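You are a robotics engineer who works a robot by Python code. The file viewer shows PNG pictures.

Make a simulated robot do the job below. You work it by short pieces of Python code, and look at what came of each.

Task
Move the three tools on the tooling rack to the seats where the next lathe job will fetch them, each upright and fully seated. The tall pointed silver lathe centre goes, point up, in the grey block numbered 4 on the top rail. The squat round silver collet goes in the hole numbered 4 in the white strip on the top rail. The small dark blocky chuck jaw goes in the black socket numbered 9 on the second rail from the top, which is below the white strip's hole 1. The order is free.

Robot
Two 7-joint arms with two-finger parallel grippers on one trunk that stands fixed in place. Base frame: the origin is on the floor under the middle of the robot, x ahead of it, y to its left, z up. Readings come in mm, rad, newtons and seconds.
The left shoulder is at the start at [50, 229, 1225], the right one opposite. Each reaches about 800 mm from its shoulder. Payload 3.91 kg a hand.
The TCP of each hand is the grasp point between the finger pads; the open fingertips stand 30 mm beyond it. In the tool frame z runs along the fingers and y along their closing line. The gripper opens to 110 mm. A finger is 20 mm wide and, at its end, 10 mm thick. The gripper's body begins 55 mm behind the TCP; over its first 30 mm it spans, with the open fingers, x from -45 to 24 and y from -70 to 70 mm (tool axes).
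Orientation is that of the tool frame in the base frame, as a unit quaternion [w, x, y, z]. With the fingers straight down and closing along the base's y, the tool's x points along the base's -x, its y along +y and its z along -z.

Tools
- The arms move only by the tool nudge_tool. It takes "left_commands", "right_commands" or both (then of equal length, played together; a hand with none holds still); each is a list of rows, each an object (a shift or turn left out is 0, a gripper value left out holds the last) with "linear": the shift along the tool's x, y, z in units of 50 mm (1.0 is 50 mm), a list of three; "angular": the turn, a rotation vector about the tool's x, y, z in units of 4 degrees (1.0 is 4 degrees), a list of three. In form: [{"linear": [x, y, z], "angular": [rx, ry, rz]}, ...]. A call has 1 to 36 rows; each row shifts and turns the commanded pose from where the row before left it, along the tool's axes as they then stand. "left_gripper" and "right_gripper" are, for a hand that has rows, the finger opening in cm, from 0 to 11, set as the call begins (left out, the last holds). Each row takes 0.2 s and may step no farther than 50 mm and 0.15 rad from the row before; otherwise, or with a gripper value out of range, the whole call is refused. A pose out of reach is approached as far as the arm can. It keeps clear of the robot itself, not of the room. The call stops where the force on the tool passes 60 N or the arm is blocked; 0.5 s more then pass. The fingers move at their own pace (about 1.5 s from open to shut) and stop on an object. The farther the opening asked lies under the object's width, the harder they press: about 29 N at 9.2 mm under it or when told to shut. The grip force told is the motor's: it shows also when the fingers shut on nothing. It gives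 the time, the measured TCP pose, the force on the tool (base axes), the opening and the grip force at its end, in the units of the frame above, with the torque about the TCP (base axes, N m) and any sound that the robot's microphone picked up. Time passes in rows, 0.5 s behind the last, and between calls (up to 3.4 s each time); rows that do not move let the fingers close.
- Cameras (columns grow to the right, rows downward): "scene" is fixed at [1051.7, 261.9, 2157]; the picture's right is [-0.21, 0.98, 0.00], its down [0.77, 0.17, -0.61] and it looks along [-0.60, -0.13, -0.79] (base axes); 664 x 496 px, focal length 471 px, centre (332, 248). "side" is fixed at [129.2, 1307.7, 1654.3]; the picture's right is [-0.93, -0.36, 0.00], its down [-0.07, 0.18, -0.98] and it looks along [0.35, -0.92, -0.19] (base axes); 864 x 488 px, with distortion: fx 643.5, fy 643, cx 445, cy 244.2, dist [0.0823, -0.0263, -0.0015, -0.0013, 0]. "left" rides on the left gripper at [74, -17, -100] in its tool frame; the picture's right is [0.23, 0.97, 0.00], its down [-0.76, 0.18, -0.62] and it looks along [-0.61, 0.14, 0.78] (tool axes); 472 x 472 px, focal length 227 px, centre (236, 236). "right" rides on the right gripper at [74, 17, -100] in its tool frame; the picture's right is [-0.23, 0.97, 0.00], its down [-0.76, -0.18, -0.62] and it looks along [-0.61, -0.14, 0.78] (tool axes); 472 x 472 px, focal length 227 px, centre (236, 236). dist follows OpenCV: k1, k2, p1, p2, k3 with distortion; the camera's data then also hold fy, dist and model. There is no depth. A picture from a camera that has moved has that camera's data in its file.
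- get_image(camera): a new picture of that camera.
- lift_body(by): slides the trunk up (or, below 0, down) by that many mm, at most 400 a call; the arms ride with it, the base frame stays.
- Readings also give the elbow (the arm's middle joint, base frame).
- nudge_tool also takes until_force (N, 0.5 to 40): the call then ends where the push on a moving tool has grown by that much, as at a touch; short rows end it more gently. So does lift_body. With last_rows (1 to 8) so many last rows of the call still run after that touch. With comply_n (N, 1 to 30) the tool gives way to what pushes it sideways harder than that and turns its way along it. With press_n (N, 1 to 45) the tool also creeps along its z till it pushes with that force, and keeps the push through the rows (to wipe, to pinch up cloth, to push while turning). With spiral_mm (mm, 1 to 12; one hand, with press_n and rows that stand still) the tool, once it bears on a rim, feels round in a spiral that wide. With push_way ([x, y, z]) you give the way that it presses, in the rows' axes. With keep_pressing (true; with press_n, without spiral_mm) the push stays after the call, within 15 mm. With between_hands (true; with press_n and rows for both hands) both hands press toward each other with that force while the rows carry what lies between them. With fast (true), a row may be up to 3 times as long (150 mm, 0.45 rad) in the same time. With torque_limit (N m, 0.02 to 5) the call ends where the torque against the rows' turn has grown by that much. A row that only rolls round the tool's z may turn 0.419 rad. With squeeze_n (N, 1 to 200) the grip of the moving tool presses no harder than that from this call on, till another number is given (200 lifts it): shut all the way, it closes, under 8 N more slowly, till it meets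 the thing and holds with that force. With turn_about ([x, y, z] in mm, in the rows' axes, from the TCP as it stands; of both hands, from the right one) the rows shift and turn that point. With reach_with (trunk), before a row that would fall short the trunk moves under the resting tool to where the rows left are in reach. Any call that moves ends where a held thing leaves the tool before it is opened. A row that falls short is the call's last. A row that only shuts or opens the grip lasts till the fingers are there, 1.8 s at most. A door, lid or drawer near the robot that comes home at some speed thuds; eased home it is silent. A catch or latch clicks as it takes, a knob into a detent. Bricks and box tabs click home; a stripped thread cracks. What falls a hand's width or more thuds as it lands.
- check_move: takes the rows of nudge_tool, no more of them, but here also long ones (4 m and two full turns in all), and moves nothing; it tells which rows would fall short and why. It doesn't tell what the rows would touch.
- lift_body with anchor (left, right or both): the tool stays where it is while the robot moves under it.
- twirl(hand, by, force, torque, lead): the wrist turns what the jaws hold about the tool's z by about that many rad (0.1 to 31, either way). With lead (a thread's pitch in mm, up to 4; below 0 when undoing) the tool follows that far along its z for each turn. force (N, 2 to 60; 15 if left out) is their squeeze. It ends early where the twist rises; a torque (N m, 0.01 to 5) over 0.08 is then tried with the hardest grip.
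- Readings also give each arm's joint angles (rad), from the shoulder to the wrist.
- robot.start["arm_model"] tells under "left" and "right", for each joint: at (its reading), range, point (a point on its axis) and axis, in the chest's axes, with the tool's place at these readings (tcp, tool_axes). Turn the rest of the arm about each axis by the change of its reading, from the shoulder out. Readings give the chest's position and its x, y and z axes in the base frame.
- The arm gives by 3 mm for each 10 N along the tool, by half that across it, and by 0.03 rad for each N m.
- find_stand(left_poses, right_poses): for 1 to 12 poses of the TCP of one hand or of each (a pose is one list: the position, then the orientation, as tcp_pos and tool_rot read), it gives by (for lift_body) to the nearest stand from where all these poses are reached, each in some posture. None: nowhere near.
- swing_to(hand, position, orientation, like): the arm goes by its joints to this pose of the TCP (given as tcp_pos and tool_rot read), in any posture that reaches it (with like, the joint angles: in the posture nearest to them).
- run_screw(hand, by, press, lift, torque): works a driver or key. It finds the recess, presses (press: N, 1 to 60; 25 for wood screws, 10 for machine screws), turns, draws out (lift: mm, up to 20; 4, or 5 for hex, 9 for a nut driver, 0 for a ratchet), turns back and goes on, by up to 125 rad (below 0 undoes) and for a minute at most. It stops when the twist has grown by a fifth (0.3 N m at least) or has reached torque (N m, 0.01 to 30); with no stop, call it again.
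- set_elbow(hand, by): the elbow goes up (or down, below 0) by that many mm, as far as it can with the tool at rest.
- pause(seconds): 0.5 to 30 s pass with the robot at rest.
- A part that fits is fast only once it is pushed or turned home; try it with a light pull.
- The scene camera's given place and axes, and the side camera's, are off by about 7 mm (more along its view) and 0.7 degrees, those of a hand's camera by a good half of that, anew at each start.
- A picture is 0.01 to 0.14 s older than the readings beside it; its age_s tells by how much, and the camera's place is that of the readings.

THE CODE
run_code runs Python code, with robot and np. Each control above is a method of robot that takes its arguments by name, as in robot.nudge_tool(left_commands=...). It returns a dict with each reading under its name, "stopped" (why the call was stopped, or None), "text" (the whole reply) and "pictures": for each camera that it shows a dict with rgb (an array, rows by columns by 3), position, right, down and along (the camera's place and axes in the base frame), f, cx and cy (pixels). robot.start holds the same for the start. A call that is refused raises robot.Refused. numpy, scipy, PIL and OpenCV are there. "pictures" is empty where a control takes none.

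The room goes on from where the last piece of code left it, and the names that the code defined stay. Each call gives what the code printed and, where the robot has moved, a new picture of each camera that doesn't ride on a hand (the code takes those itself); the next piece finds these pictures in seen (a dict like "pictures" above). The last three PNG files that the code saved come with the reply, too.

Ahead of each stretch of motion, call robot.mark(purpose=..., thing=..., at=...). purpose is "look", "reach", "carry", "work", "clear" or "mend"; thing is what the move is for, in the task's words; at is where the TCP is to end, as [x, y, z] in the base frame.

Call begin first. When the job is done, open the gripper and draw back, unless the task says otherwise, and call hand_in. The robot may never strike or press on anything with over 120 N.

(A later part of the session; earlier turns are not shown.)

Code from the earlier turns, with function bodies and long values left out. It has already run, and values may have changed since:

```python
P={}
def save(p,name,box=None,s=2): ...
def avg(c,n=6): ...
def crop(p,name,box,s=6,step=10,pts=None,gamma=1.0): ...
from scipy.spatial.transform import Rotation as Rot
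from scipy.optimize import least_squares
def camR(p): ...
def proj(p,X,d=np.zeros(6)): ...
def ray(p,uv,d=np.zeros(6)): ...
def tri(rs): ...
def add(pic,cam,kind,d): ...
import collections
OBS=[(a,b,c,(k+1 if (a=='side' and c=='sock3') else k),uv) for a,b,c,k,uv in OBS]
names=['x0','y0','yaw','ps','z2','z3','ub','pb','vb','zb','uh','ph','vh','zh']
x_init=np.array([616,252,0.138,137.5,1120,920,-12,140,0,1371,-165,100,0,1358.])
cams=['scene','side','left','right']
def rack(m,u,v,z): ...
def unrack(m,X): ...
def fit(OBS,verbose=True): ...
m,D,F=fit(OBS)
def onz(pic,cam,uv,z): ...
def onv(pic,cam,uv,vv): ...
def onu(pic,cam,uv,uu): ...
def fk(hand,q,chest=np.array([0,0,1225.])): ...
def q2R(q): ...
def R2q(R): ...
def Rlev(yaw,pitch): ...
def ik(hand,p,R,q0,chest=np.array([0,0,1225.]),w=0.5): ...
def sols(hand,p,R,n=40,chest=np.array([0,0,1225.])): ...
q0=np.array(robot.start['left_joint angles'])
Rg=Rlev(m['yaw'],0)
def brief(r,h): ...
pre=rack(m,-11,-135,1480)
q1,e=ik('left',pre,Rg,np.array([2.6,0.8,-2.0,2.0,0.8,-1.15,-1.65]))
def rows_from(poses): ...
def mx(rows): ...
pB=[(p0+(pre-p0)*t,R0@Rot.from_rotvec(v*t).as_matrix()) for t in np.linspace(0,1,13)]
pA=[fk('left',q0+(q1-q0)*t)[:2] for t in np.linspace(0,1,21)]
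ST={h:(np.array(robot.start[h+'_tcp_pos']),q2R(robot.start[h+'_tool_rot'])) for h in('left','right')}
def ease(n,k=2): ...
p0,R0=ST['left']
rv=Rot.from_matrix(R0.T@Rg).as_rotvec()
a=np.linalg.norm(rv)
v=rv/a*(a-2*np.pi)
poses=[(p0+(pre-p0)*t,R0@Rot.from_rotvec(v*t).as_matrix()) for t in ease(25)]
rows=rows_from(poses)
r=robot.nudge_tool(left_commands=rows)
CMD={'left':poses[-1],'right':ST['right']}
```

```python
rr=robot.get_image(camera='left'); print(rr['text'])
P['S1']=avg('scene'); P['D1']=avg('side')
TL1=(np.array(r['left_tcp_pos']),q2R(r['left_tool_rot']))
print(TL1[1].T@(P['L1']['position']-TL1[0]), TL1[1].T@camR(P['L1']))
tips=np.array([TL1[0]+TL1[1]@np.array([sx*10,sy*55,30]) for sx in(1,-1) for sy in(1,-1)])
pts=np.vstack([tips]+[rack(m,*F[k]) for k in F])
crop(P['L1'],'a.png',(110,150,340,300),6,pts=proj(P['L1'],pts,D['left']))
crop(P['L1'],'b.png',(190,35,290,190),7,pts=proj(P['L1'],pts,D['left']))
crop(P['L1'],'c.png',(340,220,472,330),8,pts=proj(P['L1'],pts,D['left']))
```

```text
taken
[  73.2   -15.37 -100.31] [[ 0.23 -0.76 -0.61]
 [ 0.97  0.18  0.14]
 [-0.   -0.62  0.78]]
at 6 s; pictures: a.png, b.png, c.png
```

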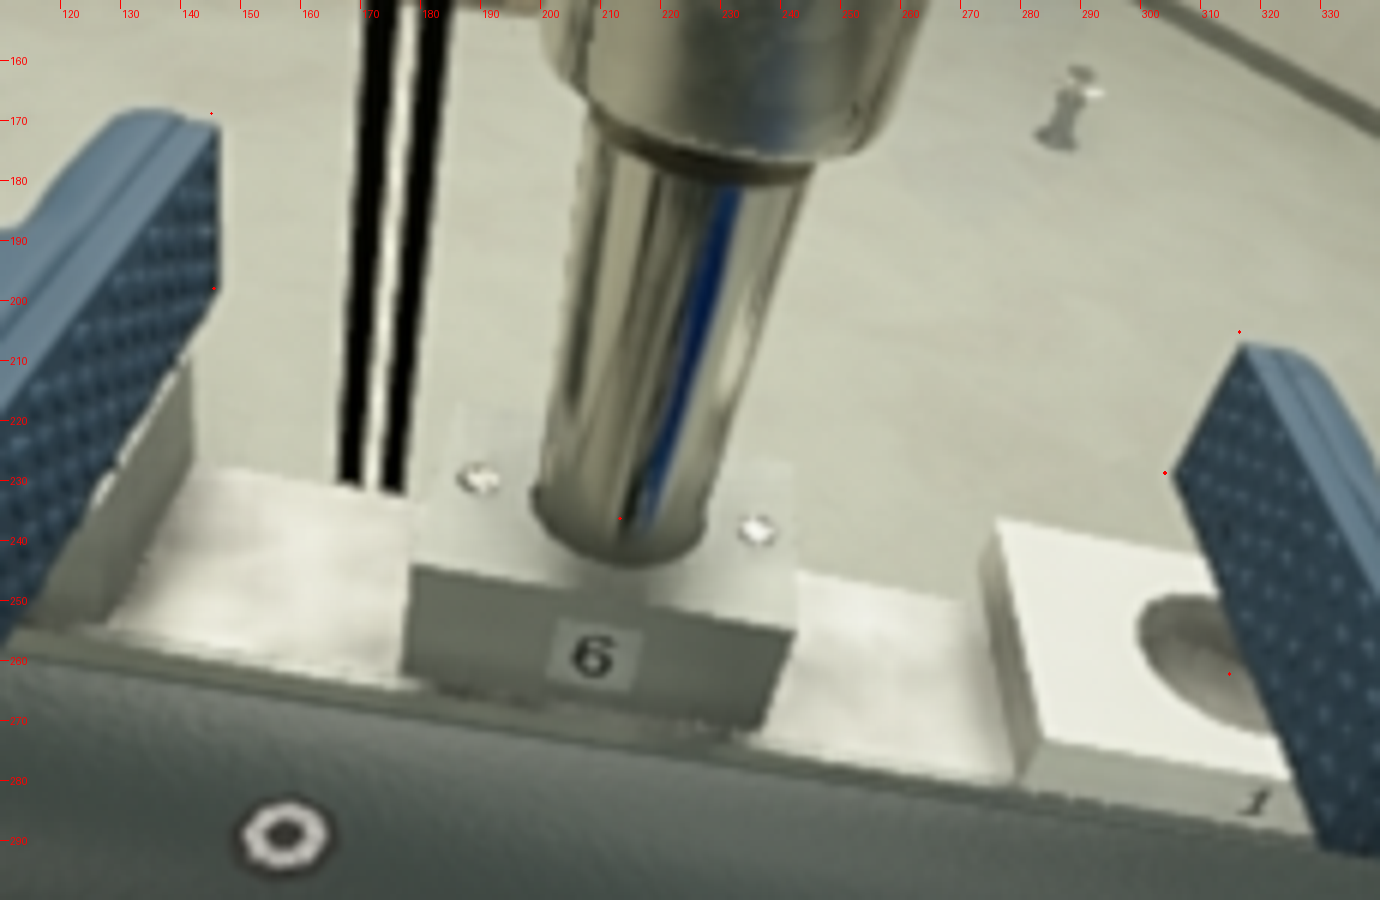

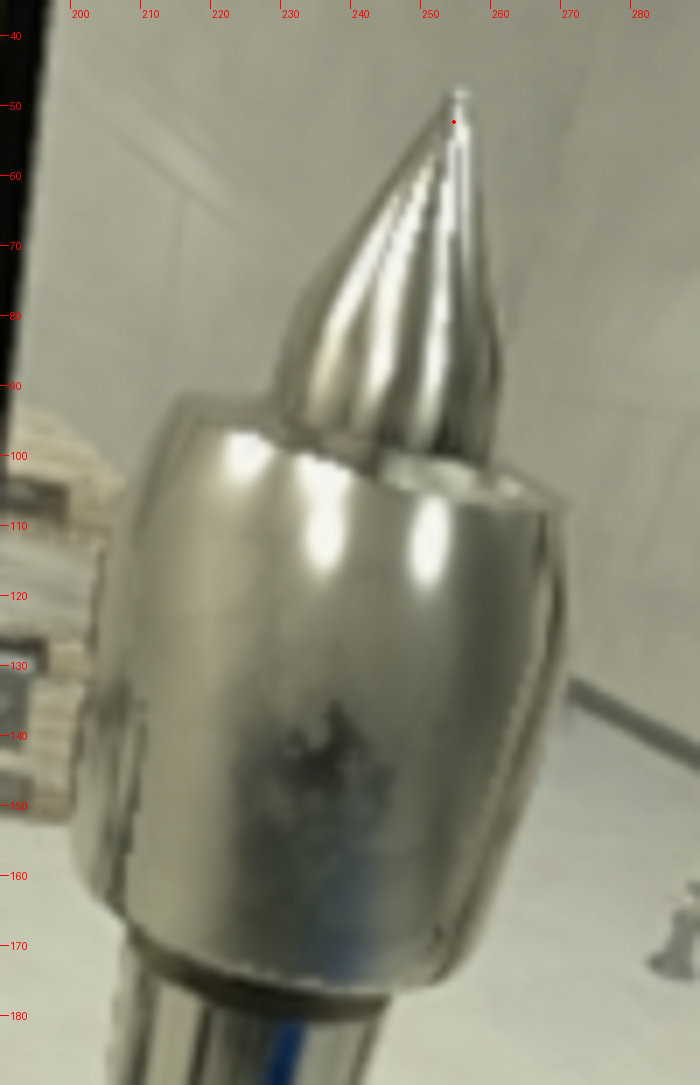

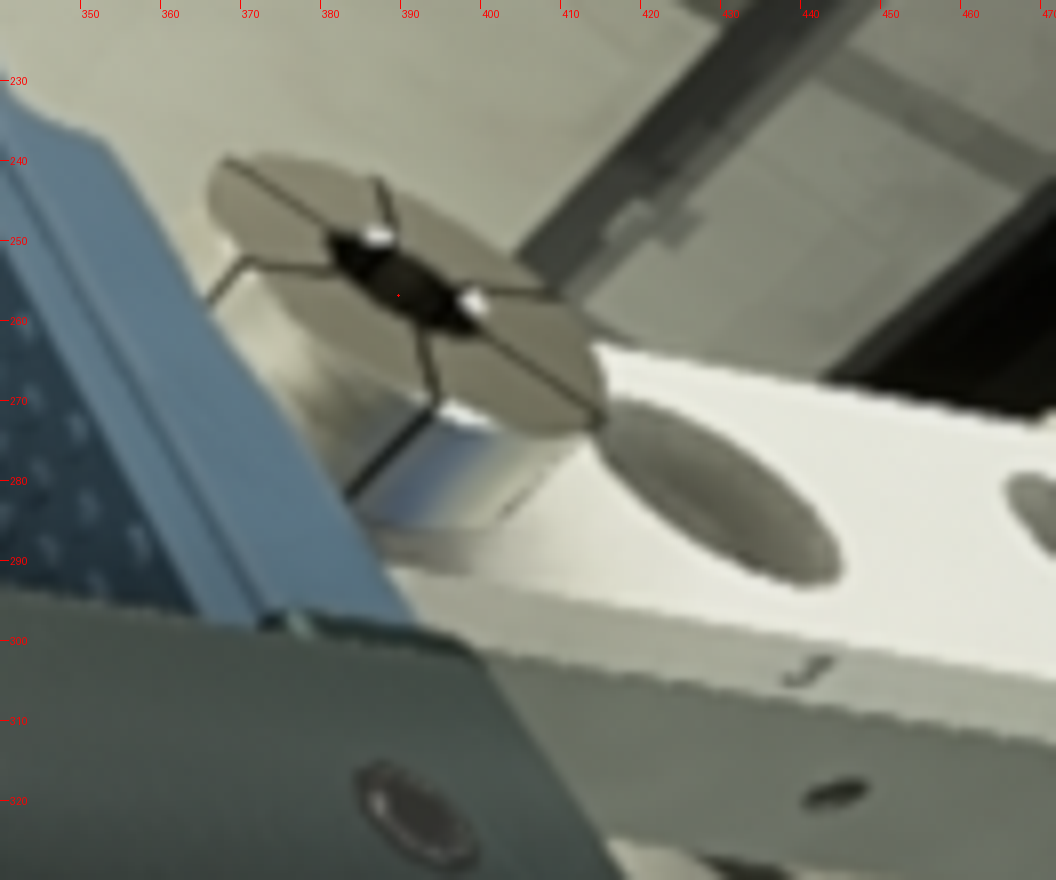

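```python
crop(P['S1'],'a.png',(325,195,425,275),11,pts=proj(P['S1'],pts,D['scene']))
crop(P['D1'],'b.png',(440,190,530,245),12,pts=proj(P['D1'],pts,D['side']))
crop(P['L1'],'c.png',(0,165,120,260),9,pts=proj(P['L1'],pts,D['left']))
```

```text
at 6 s; pictures: a.png, b.png, c.png
```

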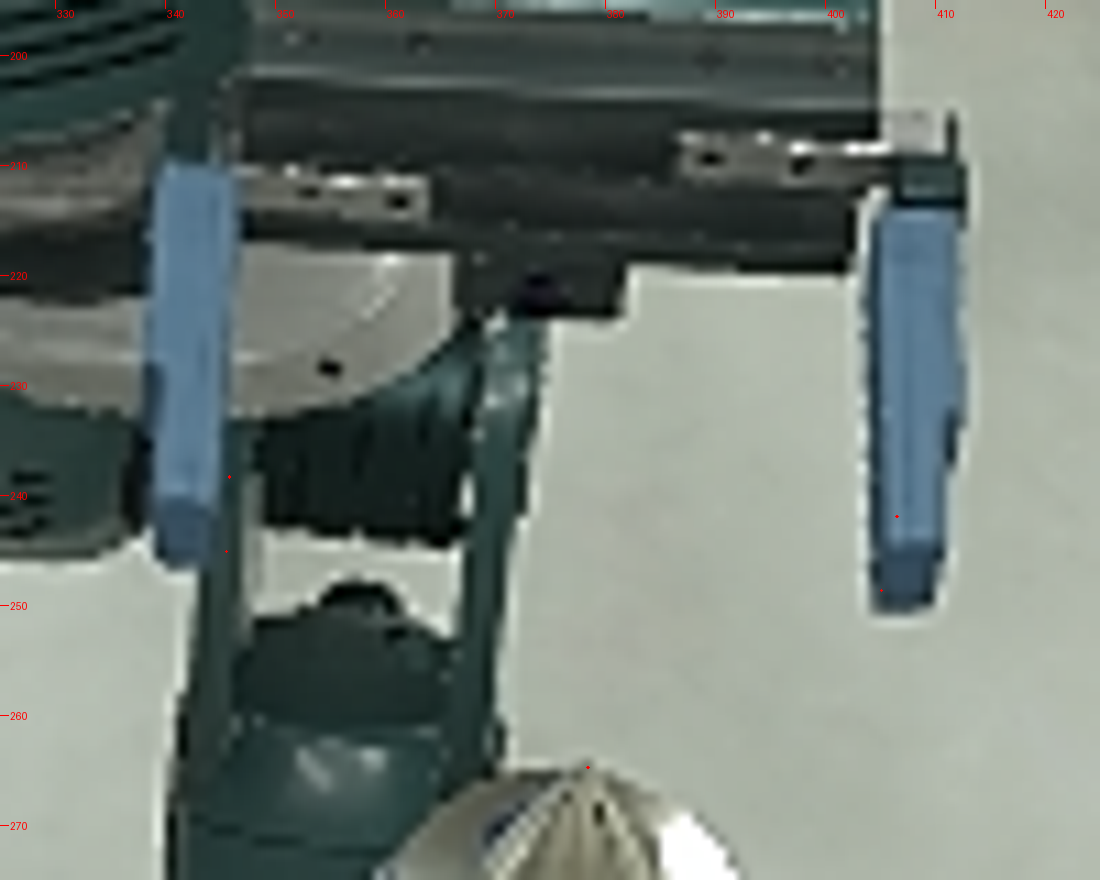

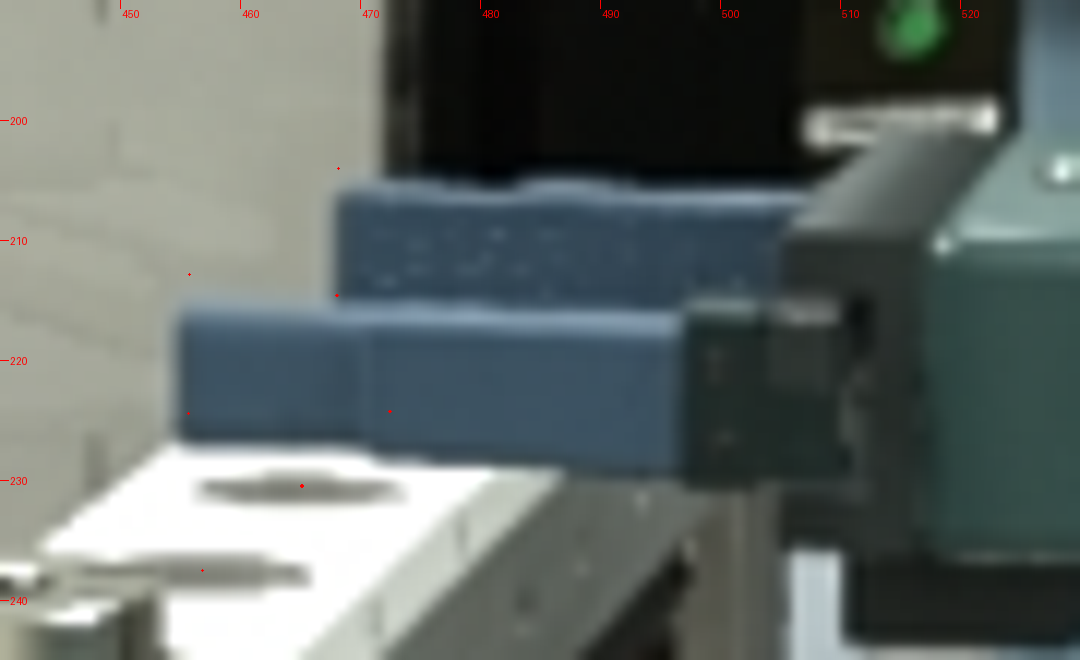

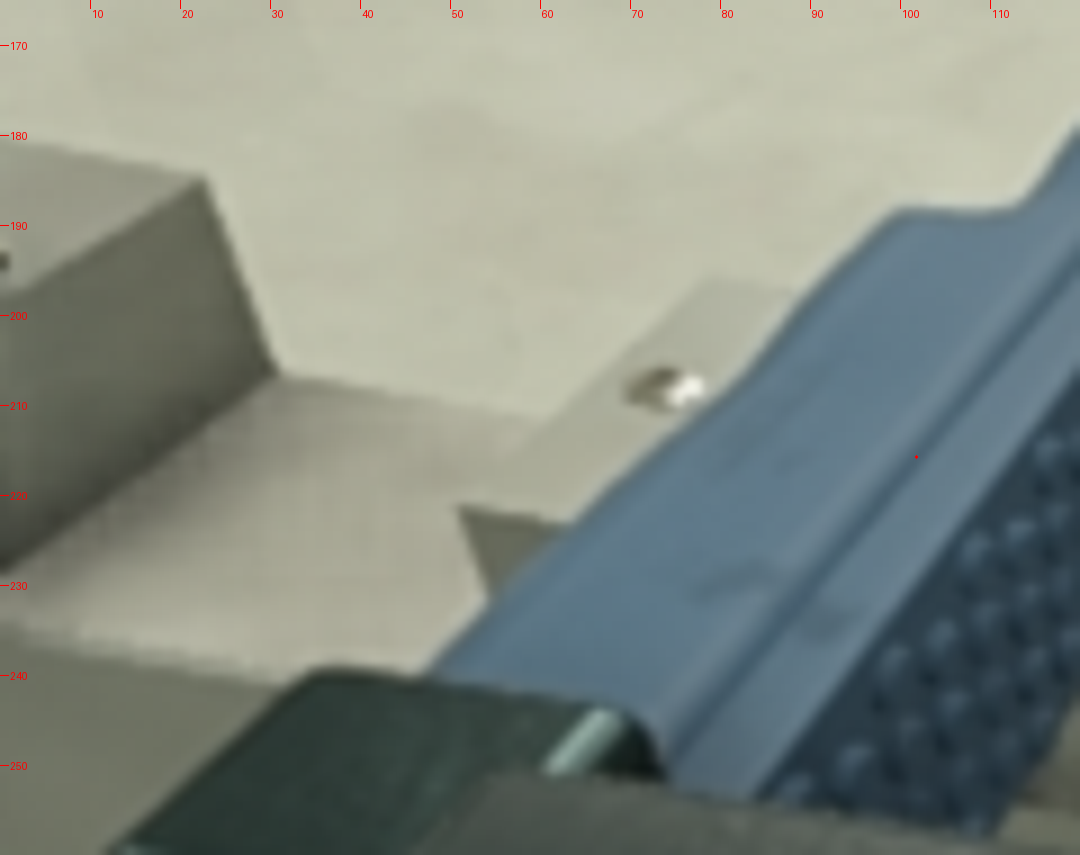

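```python
OBS=[o for o in OBS if not(o[0]=='side' and o[3]=='tip')]
add('L1','left','pt',{'s6+':(189.7,229.8),'s6-':(236.2,238.2),'tip':(256,47.6),'collet':(390.4,255.5),'s5+':(73.9,208.2)})
add('L1','left','bc',{'6f+':(178.3,243.8),'6f-':(242.7,255.3),'5f+':(50.8,221.3),'4b-':(22.8,184.7)})
add('L1','left','hc',{'b':(276.2,236.3),'f':(284,272.8)})
add('scene','scene','pt',{'s6+':(386.4,325.6),'s6-':(353.8,323.6),'s5+':(461.4,330.6)})
add('scene','scene','bc',{'6f+':(390.8,312.7),'6f-':(350.2,310),'5f+':(465,317.8),'4b-':(503.6,347.8)})
add('scene','scene','hc',{'b':(316,346.5),'f':(319,310.6)})
add('side','side','pt',{'s6+':(402.3,276.8),'s5+':(376.5,297.8)})
add('side','side','bc',{'6f-':(427,269.8),'5f+':(391.8,300.5),'4b-':(338.4,311)})
add('side','side','hc',{'f':(437,270.5)})
# stops: hand pose unknown, priors from the TCP reading and from the hand camera's pose
CAMT={'left':(np.array([74,-17,-100.]),camR({'right':[0.227,0.974,0],'down':[-0.761,0.1775,-0.624],'along':[-0.608,0.1416,0.7812]})),
      'right':(np.array([74,17,-100.]),camR({'right':[-0.227,0.974,0],'down':[-0.761,-0.1775,-0.624],'along':[-0.608,-0.1416,0.7812]}))}
STOP={'left':('left',ST['left']),'right':('right',ST['right']),'L1':('left',TL1)}
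TOBS=[('L1','left',(9.3,-55,30),(146.7,170.7)),('L1','left',(-9.3,-55,30),(146.8,198.6)),('L1','left',(9.3,55,30),(317.2,207)),('L1','left',(-9.3,55,30),(305.6,228.6)),
 ('L1','scene',(9.3,55,30),(344.7,240.2)),('L1','scene',(-9.3,55,30),(344.4,246.7)),('L1','scene',(9.3,-55,30),(405.5,244.1)),('L1','scene',(-9.3,-55,30),(404.1,250.3)),
 ('L1','side',(9.3,55,30),(468,206.3)),('L1','side',(-10,-65,30),(454.6,226.9))]
def tool_from_cam(h,p):
    R=camR(p)@CAMT[h][1].T; return np.array(p['position'])-R@CAMT[h][0],R
def cam_from_tool(h,p,T):
    q=dict(p); R=T[1]@CAMT[h][1]; q.update(position=T[0]+T[1]@CAMT[h][0],right=R[:,0],down=R[:,1],along=R[:,2]); return q
def fit(verbose=True):
    g=collections.defaultdict(list)
    for pic,cam,kind,k,uv in OBS: g[(kind,k)].append(ray(P[pic],uv,D[cam]))
    keys=sorted([k for k in g if k[0] not in('sock','sock3') and len(g[k])>1],key=str)
    X0=[unrack(m,tri(g[k])[0]) for k in keys]; st=list(STOP); n=len(names)
    TC={s:tool_from_cam(STOP[s][0],P[s]) for s in st}
    def unpack(x):
        mm=dict(zip(names,x[:n])); DD={c:x[n+6*i:n+6*i+6] for i,c in enumerate(cams)}
        T={}
        for i,s in enumerate(st):
            d=x[n+24+6*i:n+30+6*i]; T[s]=(STOP[s][1][0]+d[:3],Rot.from_rotvec(d[3:]).as_matrix()@STOP[s][1][1])
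        return mm,DD,dict(zip(keys,x[n+24+6*len(st):].reshape(-1,3))),T
    def res(x,show=False):
        mm,DD,FF,T=unpack(x); r=[]
        PP={s:cam_from_tool(STOP[s][0],P[s],T[s]) for s in st}; PP['scene']=P['scene'];PP['side']=P['side']
        grp=collections.defaultdict(list)
        for pic,cam,kind,k,uv in OBS:
            if kind=='sock': X=rack(mm,-(k-8)*mm['ps'],0,mm['z2'])
            elif kind=='sock3': X=rack(mm,-(k-8)*mm['ps'],0,mm['z3'])
            elif (kind,k) in FF: X=rack(mm,*FF[(kind,k)])
            else: continue
            grp[(pic,cam)].append((X,uv,(kind,k),1))
        for s,cam,X,uv in TOBS: grp[(s if cam in CAMT else cam,cam)].append((T[s][0]+T[s][1]@np.array(X),uv,X,1.3))
        for (pic,cam),L in grp.items():
            X=np.array([l[0] for l in L]); e=proj(PP[pic],X,DD[cam])-np.array([l[1] for l in L])
            sg=np.hypot(0.3,0.3*PP[pic]['f']/np.linalg.norm(X-PP[pic]['position'],axis=1))*np.array([l[3] for l in L])
            r+=list((e/sg[:,None]).ravel())
            if show:
                for l,ee,ss in zip(L,e,sg):
                    if np.abs(ee).max()>2*ss: print('res',pic,l[2],ee)
        for c in cams:
            s=1 if c in('scene','side') else 0.55
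            r+=list(DD[c][:3]/(np.array([4,4,7])*s))+list(DD[c][3:]/(np.radians(0.45)*s))
        for s in st:
            for Tp in (STOP[s][1],TC[s]): r+=list((T[s][0]-Tp[0])/0.7)+list(Rot.from_matrix(T[s][1]@Tp[1].T).as_rotvec()/0.002)
        for (kind,k),v in FF.items():
            if kind=='blk': r+=[(v[1]-mm['vb'])/0.2]
            if kind=='hole': r+=[(v[1]-mm['vh'])/0.2]
            if kind in('blk','bc'): r+=[(v[2]-mm['zb'])/0.1]
            if kind in('hole','hc'): r+=[(v[2]-mm['zh'])/0.1]
        r+=list((x[:n]-x_init)/1000)
        return np.array(r)
    x=np.concatenate([[m[k] for k in names]]+[D[c] for c in cams]+[np.zeros(6*len(st)),np.ravel(X0)])
    s=least_squares(res,x,x_scale='jac',max_nfev=15); mm,DD,FF,T=unpack(s.x)
    if verbose:
        res(s.x,True); sd=np.sqrt(np.diag(np.linalg.inv(s.jac.T@s.jac)))
        print('cost',s.cost,len(s.fun)); print({k:(round(float(v),4),round(float(e),3)) for (k,v),e in zip(mm.items(),sd) if e<100})
        for c in cams: print(c,DD[c][:3],np.degrees(DD[c][3:]))
        for k in FF: print(k,FF[k],rack(mm,*FF[k]))
        for k in st: print(k,T[k][0],'read',STOP[k][1][0],'cam',TC[k][0],np.degrees(Rot.from_matrix(TC[k][1]@STOP[k][1][1].T).as_rotvec()))
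    return mm,DD,FF,T
m,D,F,T=fit()
print(CMD['left'][0], fk('left',r['left_joint angles'])[0])
```

```text
res scene ('bc', '4b-') [0.82 0.96]
res side ('hole', 1) [-0.67  0.11]
res side ('bc', '4b-') [ 1.5  -0.54]
res right ('sock3', 13) [-0.64  0.18]
cost 78.26492345368392 322
{'x0': (617.8038, 0.789), 'y0': (255.7338, 0.572), 'yaw': (0.1393, 0.001), 'ps': (138.0671, 0.383), 'z2': (1116.9698, 1.235), 'z3': (915.6601, 1.84), 'vb': (-0.0169, 0.492), 'zb': (1367.2615, 0.627), 'vh': (4.4286, 0.507), 'zh': (1351.3698, 0.692)}
scene [ 4.28  0.55 -3.11] [-0.14 -0.05  0.06]
side [-0.92 -2.77 11.56] [-0.41 -0.09 -0.36]
left [ 0.73 -0.46 -0.51] [-0.27  0.24  0.13]
right [ 0.87  0.32 -4.02] [ 0.23 -0.35 -0.02]
('bc', '4b-') [ 233.25   30.53 1367.22] [ 615.66  490.96 1367.22]
('bc', '5f+') [ 166.89  -28.54 1367.29] [ 566.37  417.04 1367.29]
('bc', '6f+') [  27.56  -28.84 1367.27] [ 585.41  279.02 1367.27]
('bc', '6f-') [ -51.06  -28.71 1367.24] [ 596.46  201.18 1367.24]
('blk', 3) [ 410.97    0.02 1367.27] [ 560.76  662.73 1367.27]
('blk', 4) [ 272.36    0.01 1367.26] [ 580.    525.46 1367.26]
('blk', 5) [ 127.2    -0.02 1367.27] [ 600.13  381.7  1367.27]
('blk', 6) [ -11.62   -0.08 1367.27] [ 619.34  244.21 1367.27]
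('hc', 'b') [-111.     44.64 1351.37] [ 677.42  152.01 1351.37]
('hc', 'f') [-111.47  -31.95 1351.38] [ 601.64  140.91 1351.38]
('hole', 1) [-166.22    4.35 1351.37] [ 645.19   91.73 1351.37]
('hole', 4) [-467.57    4.47 1351.37] [ 687.15 -206.69 1351.37]
('hole', 5) [-572.07    4.45 1351.36] [ 701.64 -310.17 1351.36]
('hole', 6) [-675.68    4.44 1351.37] [ 716.01 -412.79 1351.37]
('pt', 'collet') [-267.2     4.57 1385.9 ] [ 659.42   -8.24 1385.9 ]
('pt', 'jaw') [   3.69   -0.22 1156.24] [ 617.07  259.36 1156.24]
('pt', 's5+') [ 157.86   -0.06 1368.27] [ 595.83  412.05 1368.27]
('pt', 's6+') [  18.84   -0.25 1368.37] [ 614.94  274.35 1368.37]
('pt', 's6-') [ -42.67    0.59 1368.31] [ 624.32  213.55 1368.31]
('pt', 'tip') [ -11.9     0.   1561.75] [ 619.46  243.95 1561.75]
left [ 385.65  228.39 1453.75] read [ 385.1  229.9 1453.8] cam [ 386.18  227.6  1452.99] [-0.02  0.01  0.02]
right [ 386.1  -229.2  1453.22] read [ 386.  -228.3 1452.8] cam [ 386.23 -230.21 1453.52] [-0.   -0.02 -0.  ]
L1 [ 488.42  223.44 1479.98] read [ 488.4  224.  1480.7] cam [ 488.51  222.3  1480.15] [-0.03 -0.13 -0.  ]
[ 487.33  224.75 1480.  ] [ 488.03  224.08 1480.23]
at 6 s; pictures: none, as the robot has not moved
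```

```python
CMD['left']=(np.array([488.3,223.5,1479.8]),Rg)
def line(A,B,n,k=2):
    v=Rot.from_matrix(A[1].T@B[1]).as_rotvec()
    return [(A[0]+(B[0]-A[0])*t,A[1]@Rot.from_rotvec(v*t).as_matrix()) for t in ease(n,k)][1:]
def run(h,poses,grip=None,**kw):
    rows=rows_from([CMD[h]]+poses); a={h+'_commands':rows}
    if grip is not None: a[h+'_gripper']=grip
    r=robot.nudge_tool(**a,**kw); CMD[h]=poses[-1]; brief(r,h); print(' cmd',CMD[h][0],unrack(m,CMD[h][0]))
    ex=[l for l in r['text'].split('\n') if not l.startswith(('left_','right_','time_s','chest','trunk','left joints','right joints'))]
    if ex: print(' ',ex)
    return r
G=rack(m,-11.8,0,1483)
robot.mark(purpose='reach',thing='lathe centre',at=G.tolist())
r=run('left',line(CMD['left'],(G,Rg),7),grip=8.5)
P['L2']=avg('left',3); save(P['L2'],'l.png',s=2)
```

```text
t 7.3 stopped None
 pos [ 621.1  243.9 1481.8] rack [ -12.18    1.62 1481.8 ] rot err(deg, base) [0.23 0.18 0.21]
 F [0.3, 0.0, 0.1] T [0.0, -0.03, -0.02] gap 85.1 grip 0.0 q [2.374, 0.716, -1.878, 1.566, -2.382, 0.995, 1.271] chest [0.9, -0.5, 1224.4]
 cmd [ 619.44  244.05 1483.  ] [ -11.8    0.  1483. ]
at 7 s; pictures: scene, side, l.png
```

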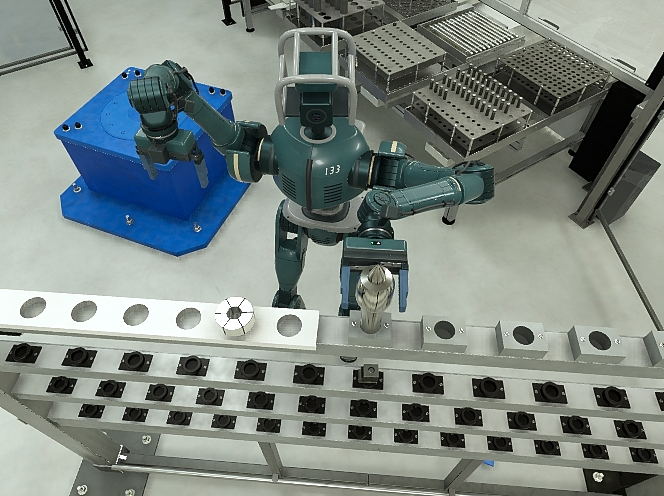

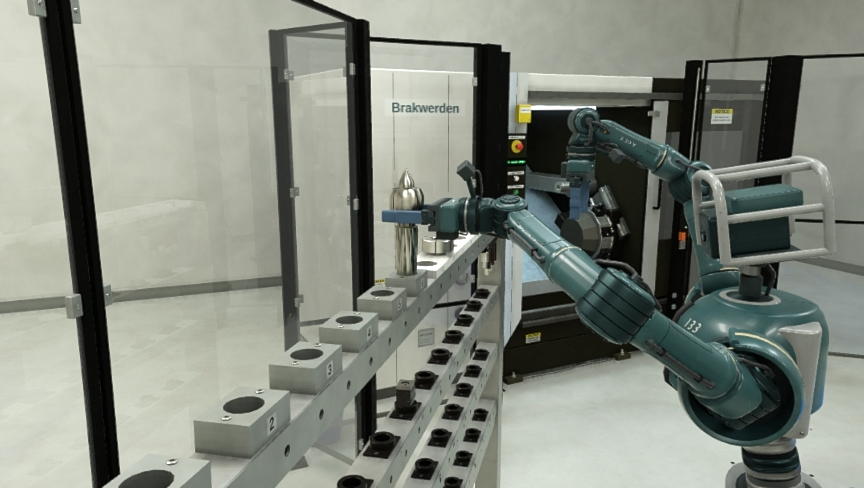

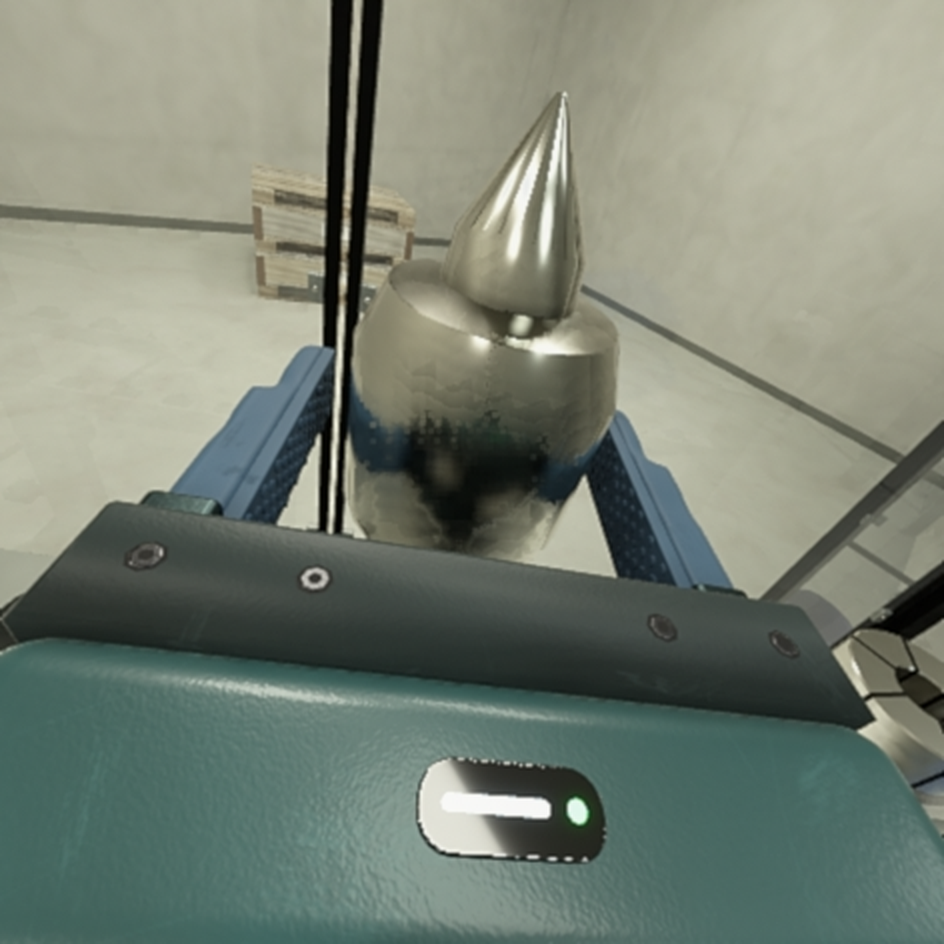

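```python
def est(h,r,p):
    a=(np.array(r[h+'_tcp_pos']),q2R(r[h+'_tool_rot'])); b=tool_from_cam(h,p); c=fk(h,r[h+'_joint angles'],np.array([0,0,r['chest position'][2]+0.7]))
    for nm,t in (('read',a),('cam',b),('fk',c)): print('  ',nm,unrack(m,t[0]),np.degrees(Rot.from_matrix(t[1]@CMD[h][1].T).as_rotvec()))
    return (a[0]+b[0]+c[0])/3, Rot.from_matrix([a[1],b[1],c[1]]).mean().as_matrix()
TL2=est('left',r,P['L2']); print(proj(cam_from_tool('left',P['L2'],TL2),rack(m,*F[('pt','tip')]),D['left']))
r=run('left',[CMD['left']],grip=0)
P['L3']=avg('left',3); TL3=est('left',r,P['L3']); save(P['L3'],'l.png',s=2)
```

```text
read [ -12.18    1.62 1481.8 ] [0.23 0.18 0.17]
   cam [ -13.04   -0.06 1480.09] [0.28 0.11 0.24]
   fk [ -12.29    0.64 1481.32] [0.2  0.2  0.21]
[[283.65  44.7 ]]
t 8.4 stopped None
 pos [ 619.2  244.2 1481.9] rack [ -11.62   -0.22 1481.9 ] rot err(deg, base) [0.14 0.25 0.13]
 F [0.5, 0.4, -0.9] T [-0.01, 0.02, 0.0] gap 63.0 grip 28.7 q [2.372, 0.719, -1.874, 1.566, -2.381, 0.991, 1.267] chest [0.8, -0.5, 1224.4]
 cmd [ 619.44  244.05 1483.  ] [ -11.8    0.  1483. ]
   read [ -11.62   -0.22 1481.9 ] [0.14 0.25 0.08]
   cam [ -11.29    0.64 1481.57] [0.14 0.07 0.07]
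   fk [ -12.01    0.63 1481.69] [ 0.15  0.17 -0.03]
at 8 s; pictures: scene, side, l.png
```

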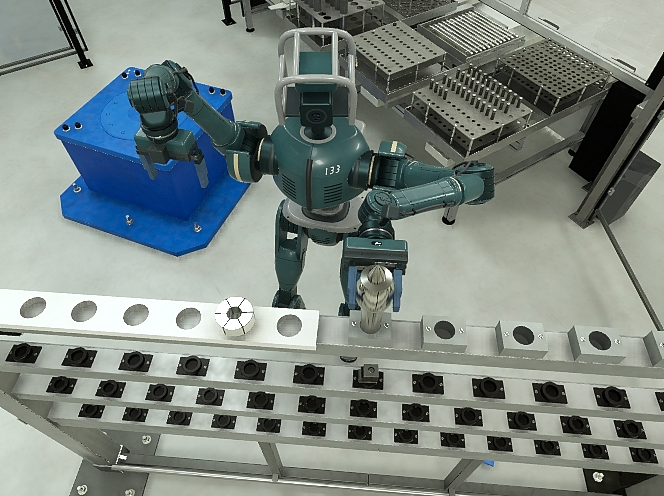

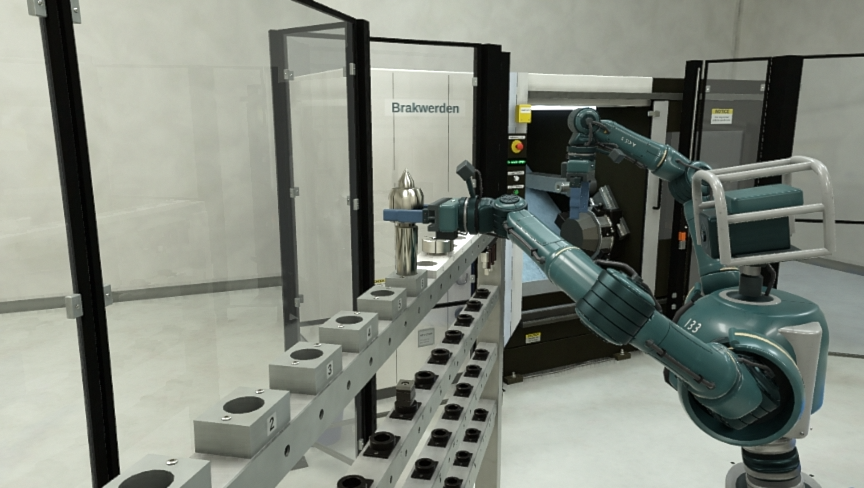

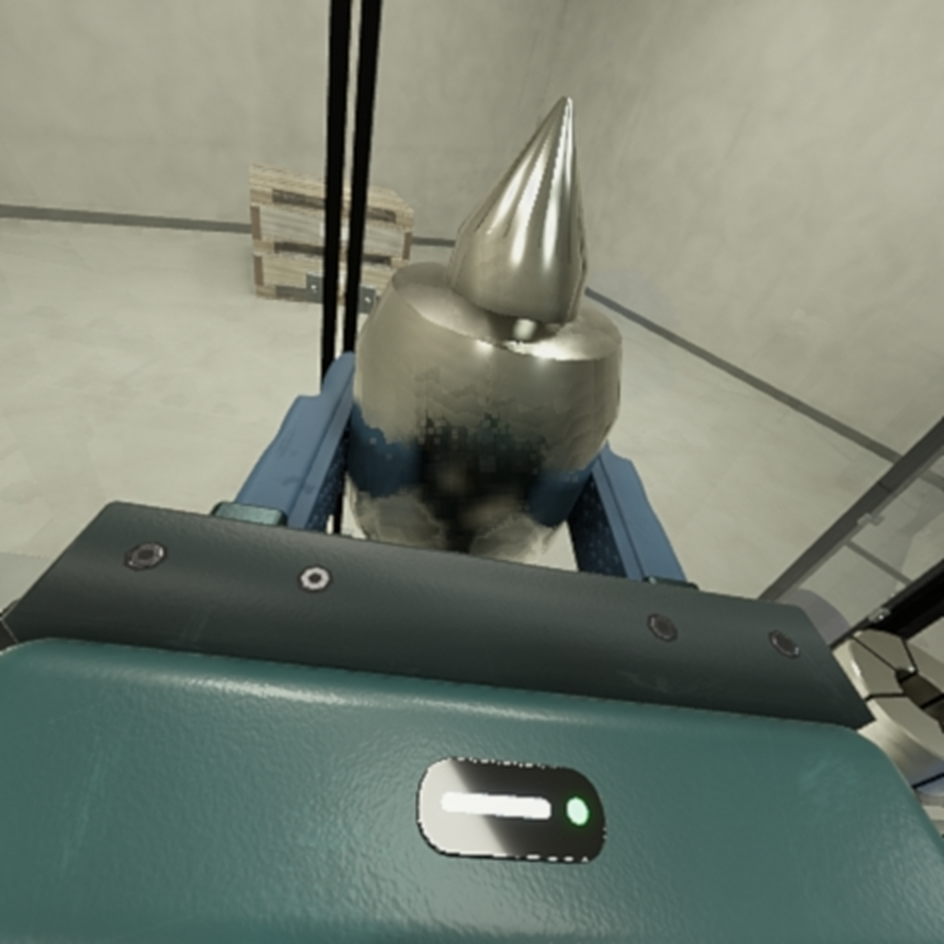

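```python
G4=rack(m,272.3,0,1483)
robot.mark(purpose='carry',thing='lathe centre',at=G4.tolist())
r=run('left',line(CMD['left'],(G+[0,0,60],Rg),8))
P['L4']=avg('left',3); TL4=est('left',r,P['L4']); save(P['L4'],'l.png',s=2)
P['D4']=avg('side'); crop(P['D4'],'a.png',(340,125,500,305),6)
```

```text
t 11.4 stopped None
 pos [ 619.5  244.8 1542.3] rack [ -11.06    0.16 1542.3 ] rot err(deg, base) [0.04 0.65 0.21]
 F [0.3, -0.4, -24.8] T [-0.01, -0.04, -0.04] gap 62.9 grip 28.9 q [2.429, 0.635, -1.82, 1.377, -2.22, 0.986, 1.082] chest [2.2, -0.2, 1224.6]
 cmd [ 619.44  244.05 1543.  ] [ -11.8    0.  1543. ]
   read [ -11.06    0.16 1542.3 ] [0.04 0.65 0.17]
   cam [ -12.62   -0.67 1542.82] [-0.03  0.39  0.09]
   fk [ -12.09   -2.97 1545.09] [0.1  0.38 0.11]
at 11 s; pictures: scene, side, l.png, a.png
```

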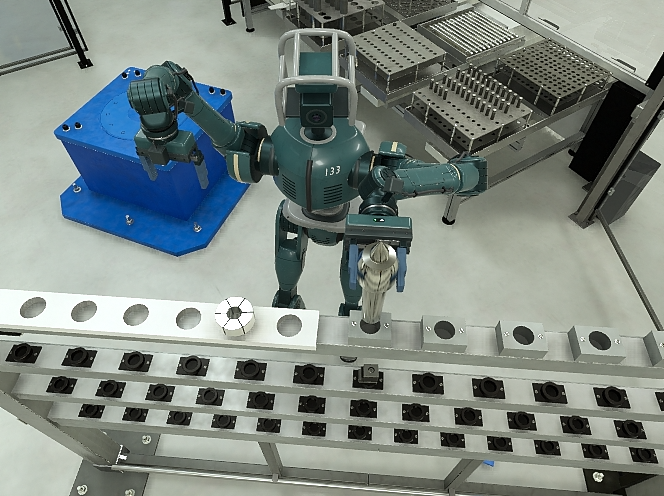

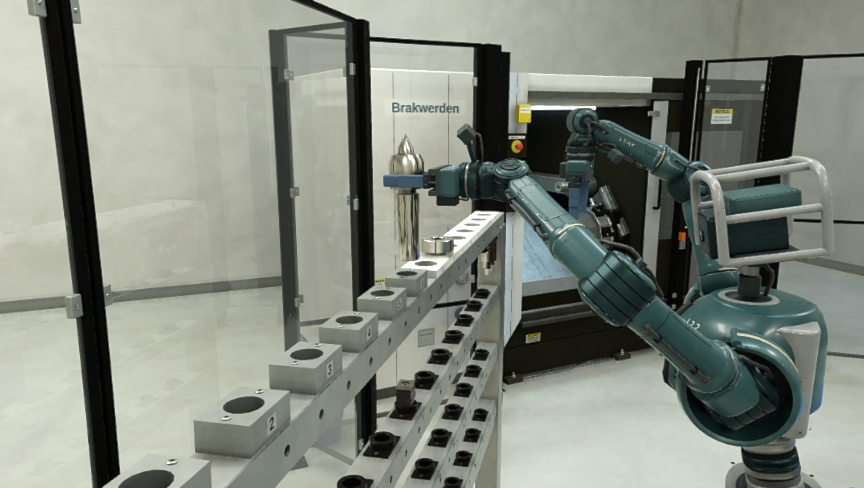

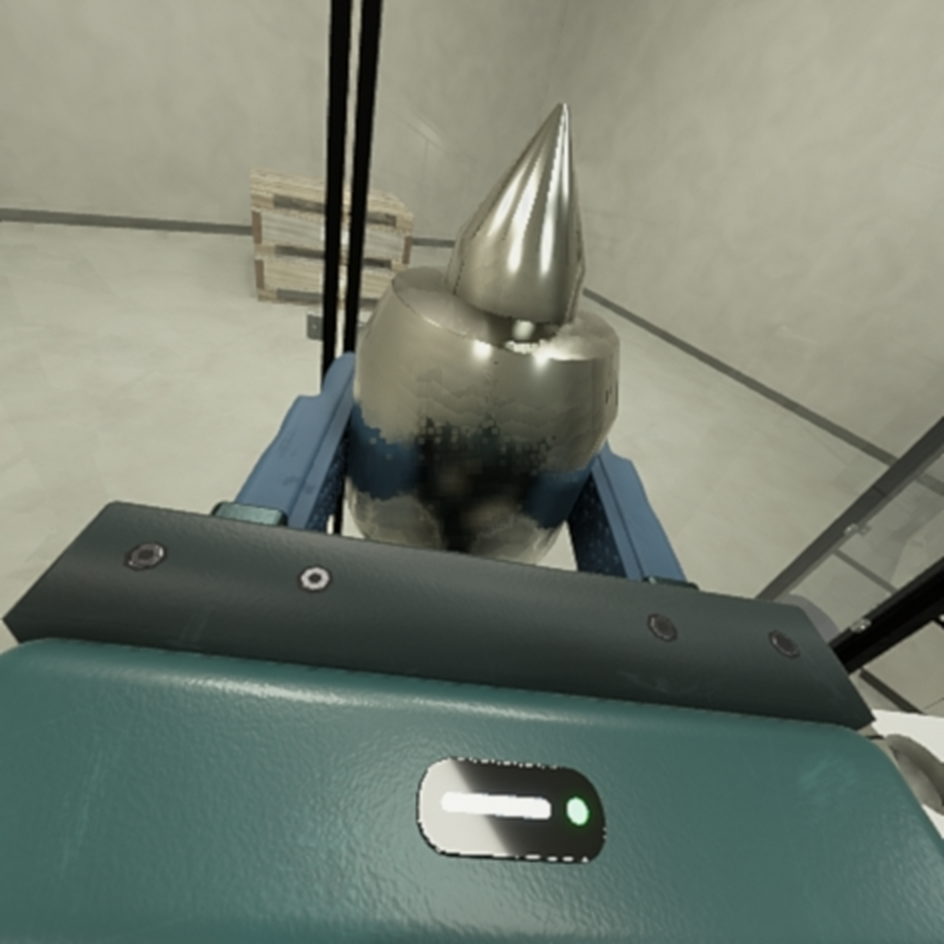

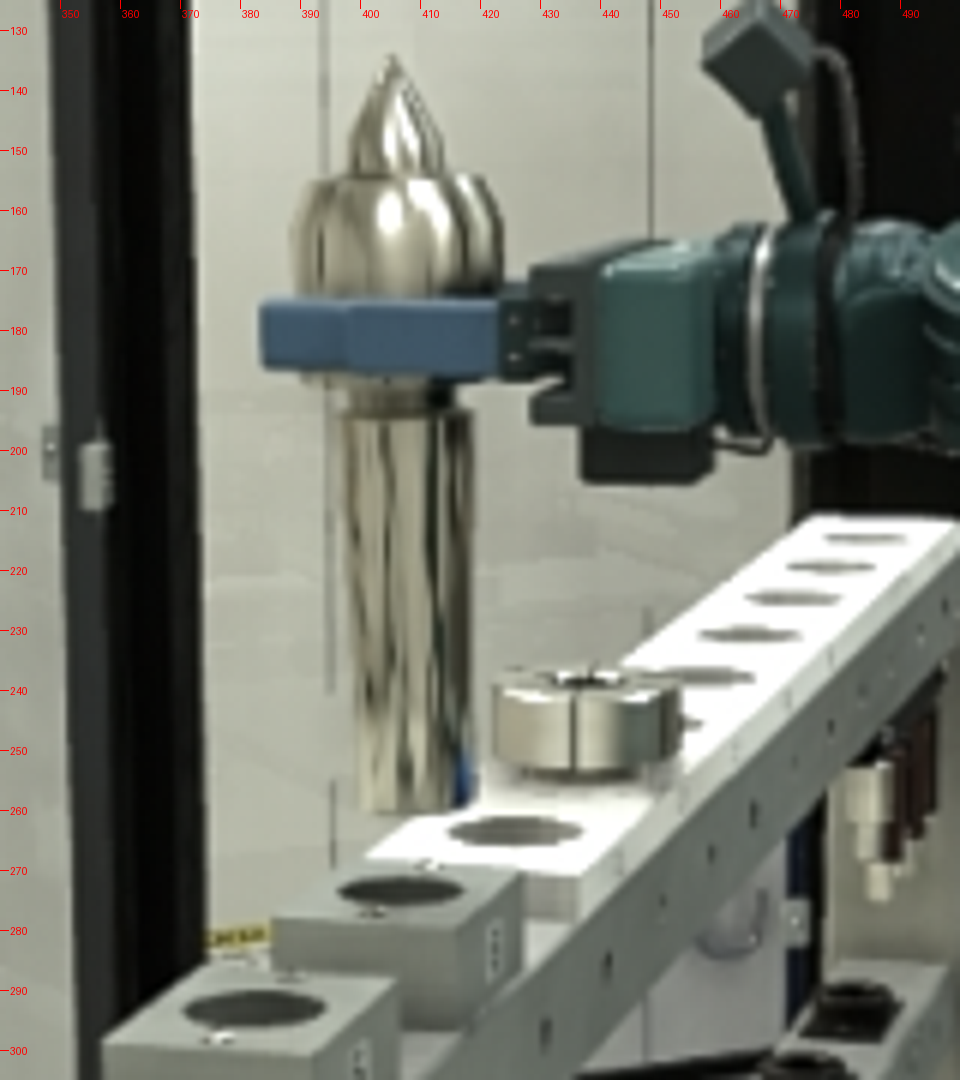

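```python
P['S4']=avg('scene')
def circ(c,rad,n=48): 
    t=np.linspace(0,2*np.pi,n,endpoint=False); return np.array(c)+rad*np.stack([np.cos(t),np.sin(t),0*t],1)
def sil(p,cam,c,rad):
    v=np.array(c)-p['position']; s=np.array([-v[1],v[0],0]); s/=np.linalg.norm(s); return np.array([c+s*rad,c-s*rad])
def centre_pts(p,cam,u,v,dz):
    L=[rack(m,u,v,1561.8+dz)[None]]
    for z in np.linspace(1335,1455,13): L.append(sil(p,cam,rack(m,u,v,z+dz),18.7+(z-1335)*(22-18.7)/120))
    for z in [1467,1480,1495,1505]: L.append(sil(p,cam,rack(m,u,v,z+dz),32.5))
    L.append(circ(rack(m,u,v,1335+dz),18.7,16)); L.append(circ(rack(m,u,v,m['zb']),19.6,24))
    return proj(p,np.vstack(L),D[cam])
crop(P['D4'],'a.png',(375,125,440,285),8,pts=centre_pts(P['D4'],'side',-11.7,0,60))
crop(P['S4'],'b.png',(340,232,410,342),10,pts=centre_pts(P['S4'],'scene',-11.7,0,60))
crop(P['side'],'c.png',(375,160,440,285),8,pts=centre_pts(P['side'],'side',-11.7,0,0))
print(r['chest axes'])
```

```text
[[1.0, 0.0, -0.0025], [0.0, 1.0, -0.0009], [0.0025, 0.0009, 1.0]]
at 11 s; pictures: a.png, b.png, c.png
```

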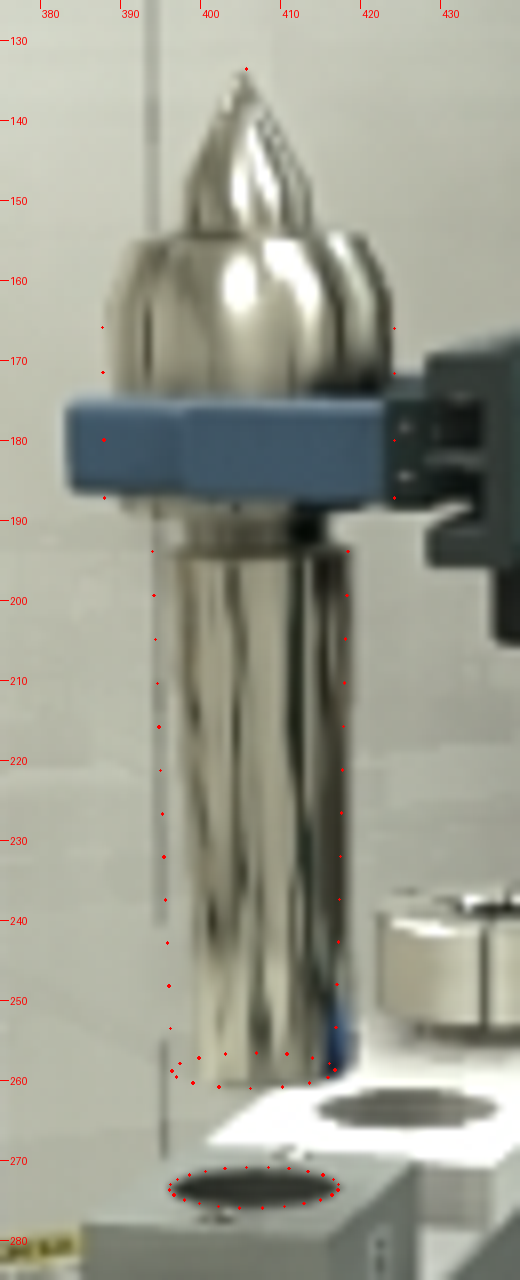

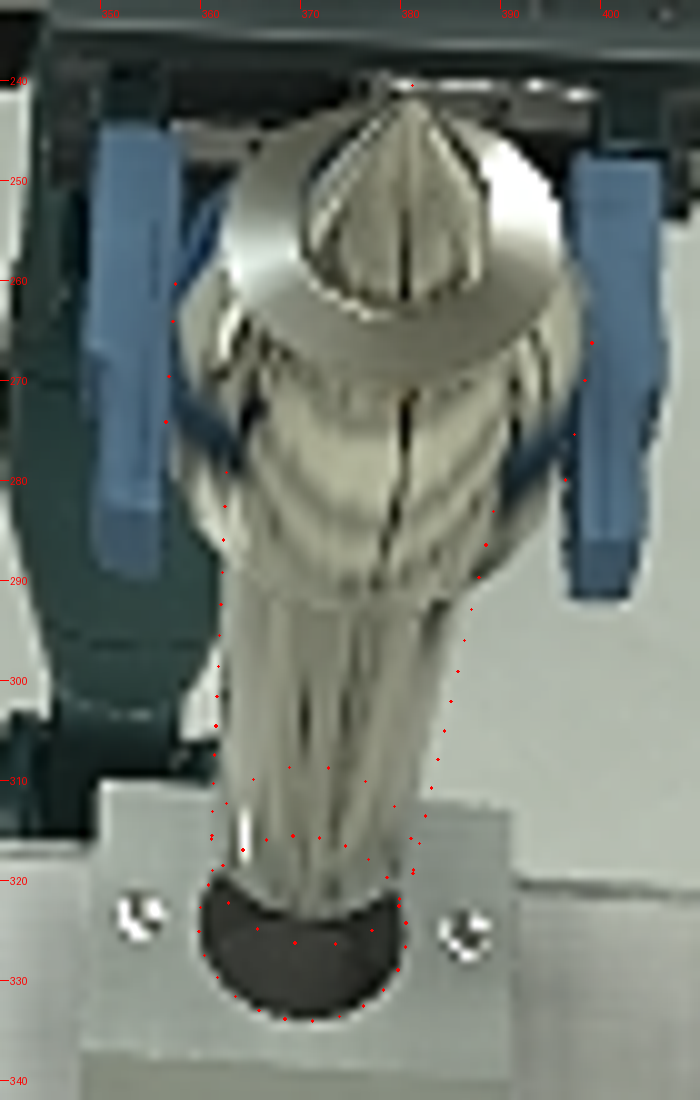

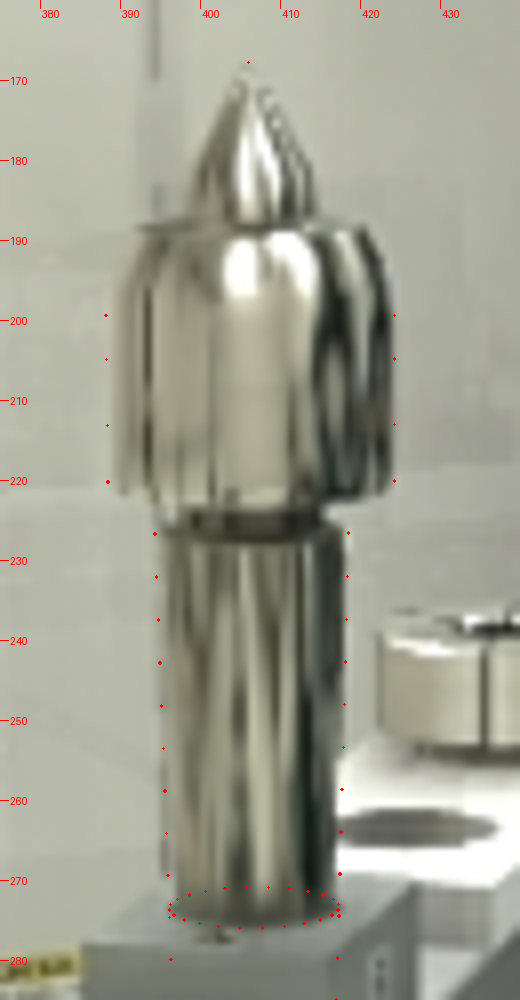

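```python
Rc=Rlev(m['yaw'],np.radians(-1.45))
A=CMD['left']; B=(rack(m,272.4,1.0,1483+41),Rc)
poses=line(A,B,14,3)
ts=ease(14,3)[1:]
poses=[(np.array([p[0],p[1],A[0][2]+(B[0][2]-A[0][2])*((i+1)/14)**5]),R) for i,(p,R) in enumerate(poses)]
r=run('left',poses)
P['L5']=avg('left',3); TL5=est('left',r,P['L5']); save(P['L5'],'l.png',s=2)
P['D5']=avg('side');P['S5']=avg('scene')
def centre_pts(p,cam,u,v,dz):
    L=[rack(m,u,v,1561.8+dz)[None]]
    for z in np.linspace(1335,1455,13): L.append(sil(p,cam,rack(m,u,v,z+dz),17.9+(z-1335)*(21.2-17.9)/120))
    for z in [1467,1480,1495,1505]: L.append(sil(p,cam,rack(m,u,v,z+dz),32))
    L.append(circ(rack(m,u,v,1335+dz),17.9,16)); L.append(circ(rack(m,u,v,m['zb']),19.3,24))
    return proj(p,np.vstack(L),D[cam])
crop(P['D5'],'a.png',(310,155,390,335),7,pts=centre_pts(P['D5'],'side',272.4,0,41))
crop(P['S5'],'b.png',(495,250,595,355),10,pts=centre_pts(P['S5'],'scene',272.4,0,41))
```

```text
t 14.6 stopped None
 pos [ 582.3  528.5 1521.9] rack [ 275.05    2.71 1521.9 ] rot err(deg, base) [ 0.21 -0.72 -0.03]
 F [0.3, -0.2, -24.9] T [-0.03, -0.03, 0.01] gap 62.9 grip 28.5 q [2.447, 1.121, -1.822, 1.203, -1.784, 0.658, 0.291] chest [2.6, 3.0, 1225.4]
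 cmd [ 580.98  525.63 1524.  ] [ 272.4    1.  1524. ]
   read [ 275.05    2.71 1521.9 ] [ 0.01  0.72 -0.03]
   cam [ 274.3     2.42 1520.02] [-0.01  0.63  0.01]
   fk [ 272.11   -1.14 1524.55] [ 0.26  0.59 -0.02]
at 15 s; pictures: scene, side, l.png, a.png, b.png
```

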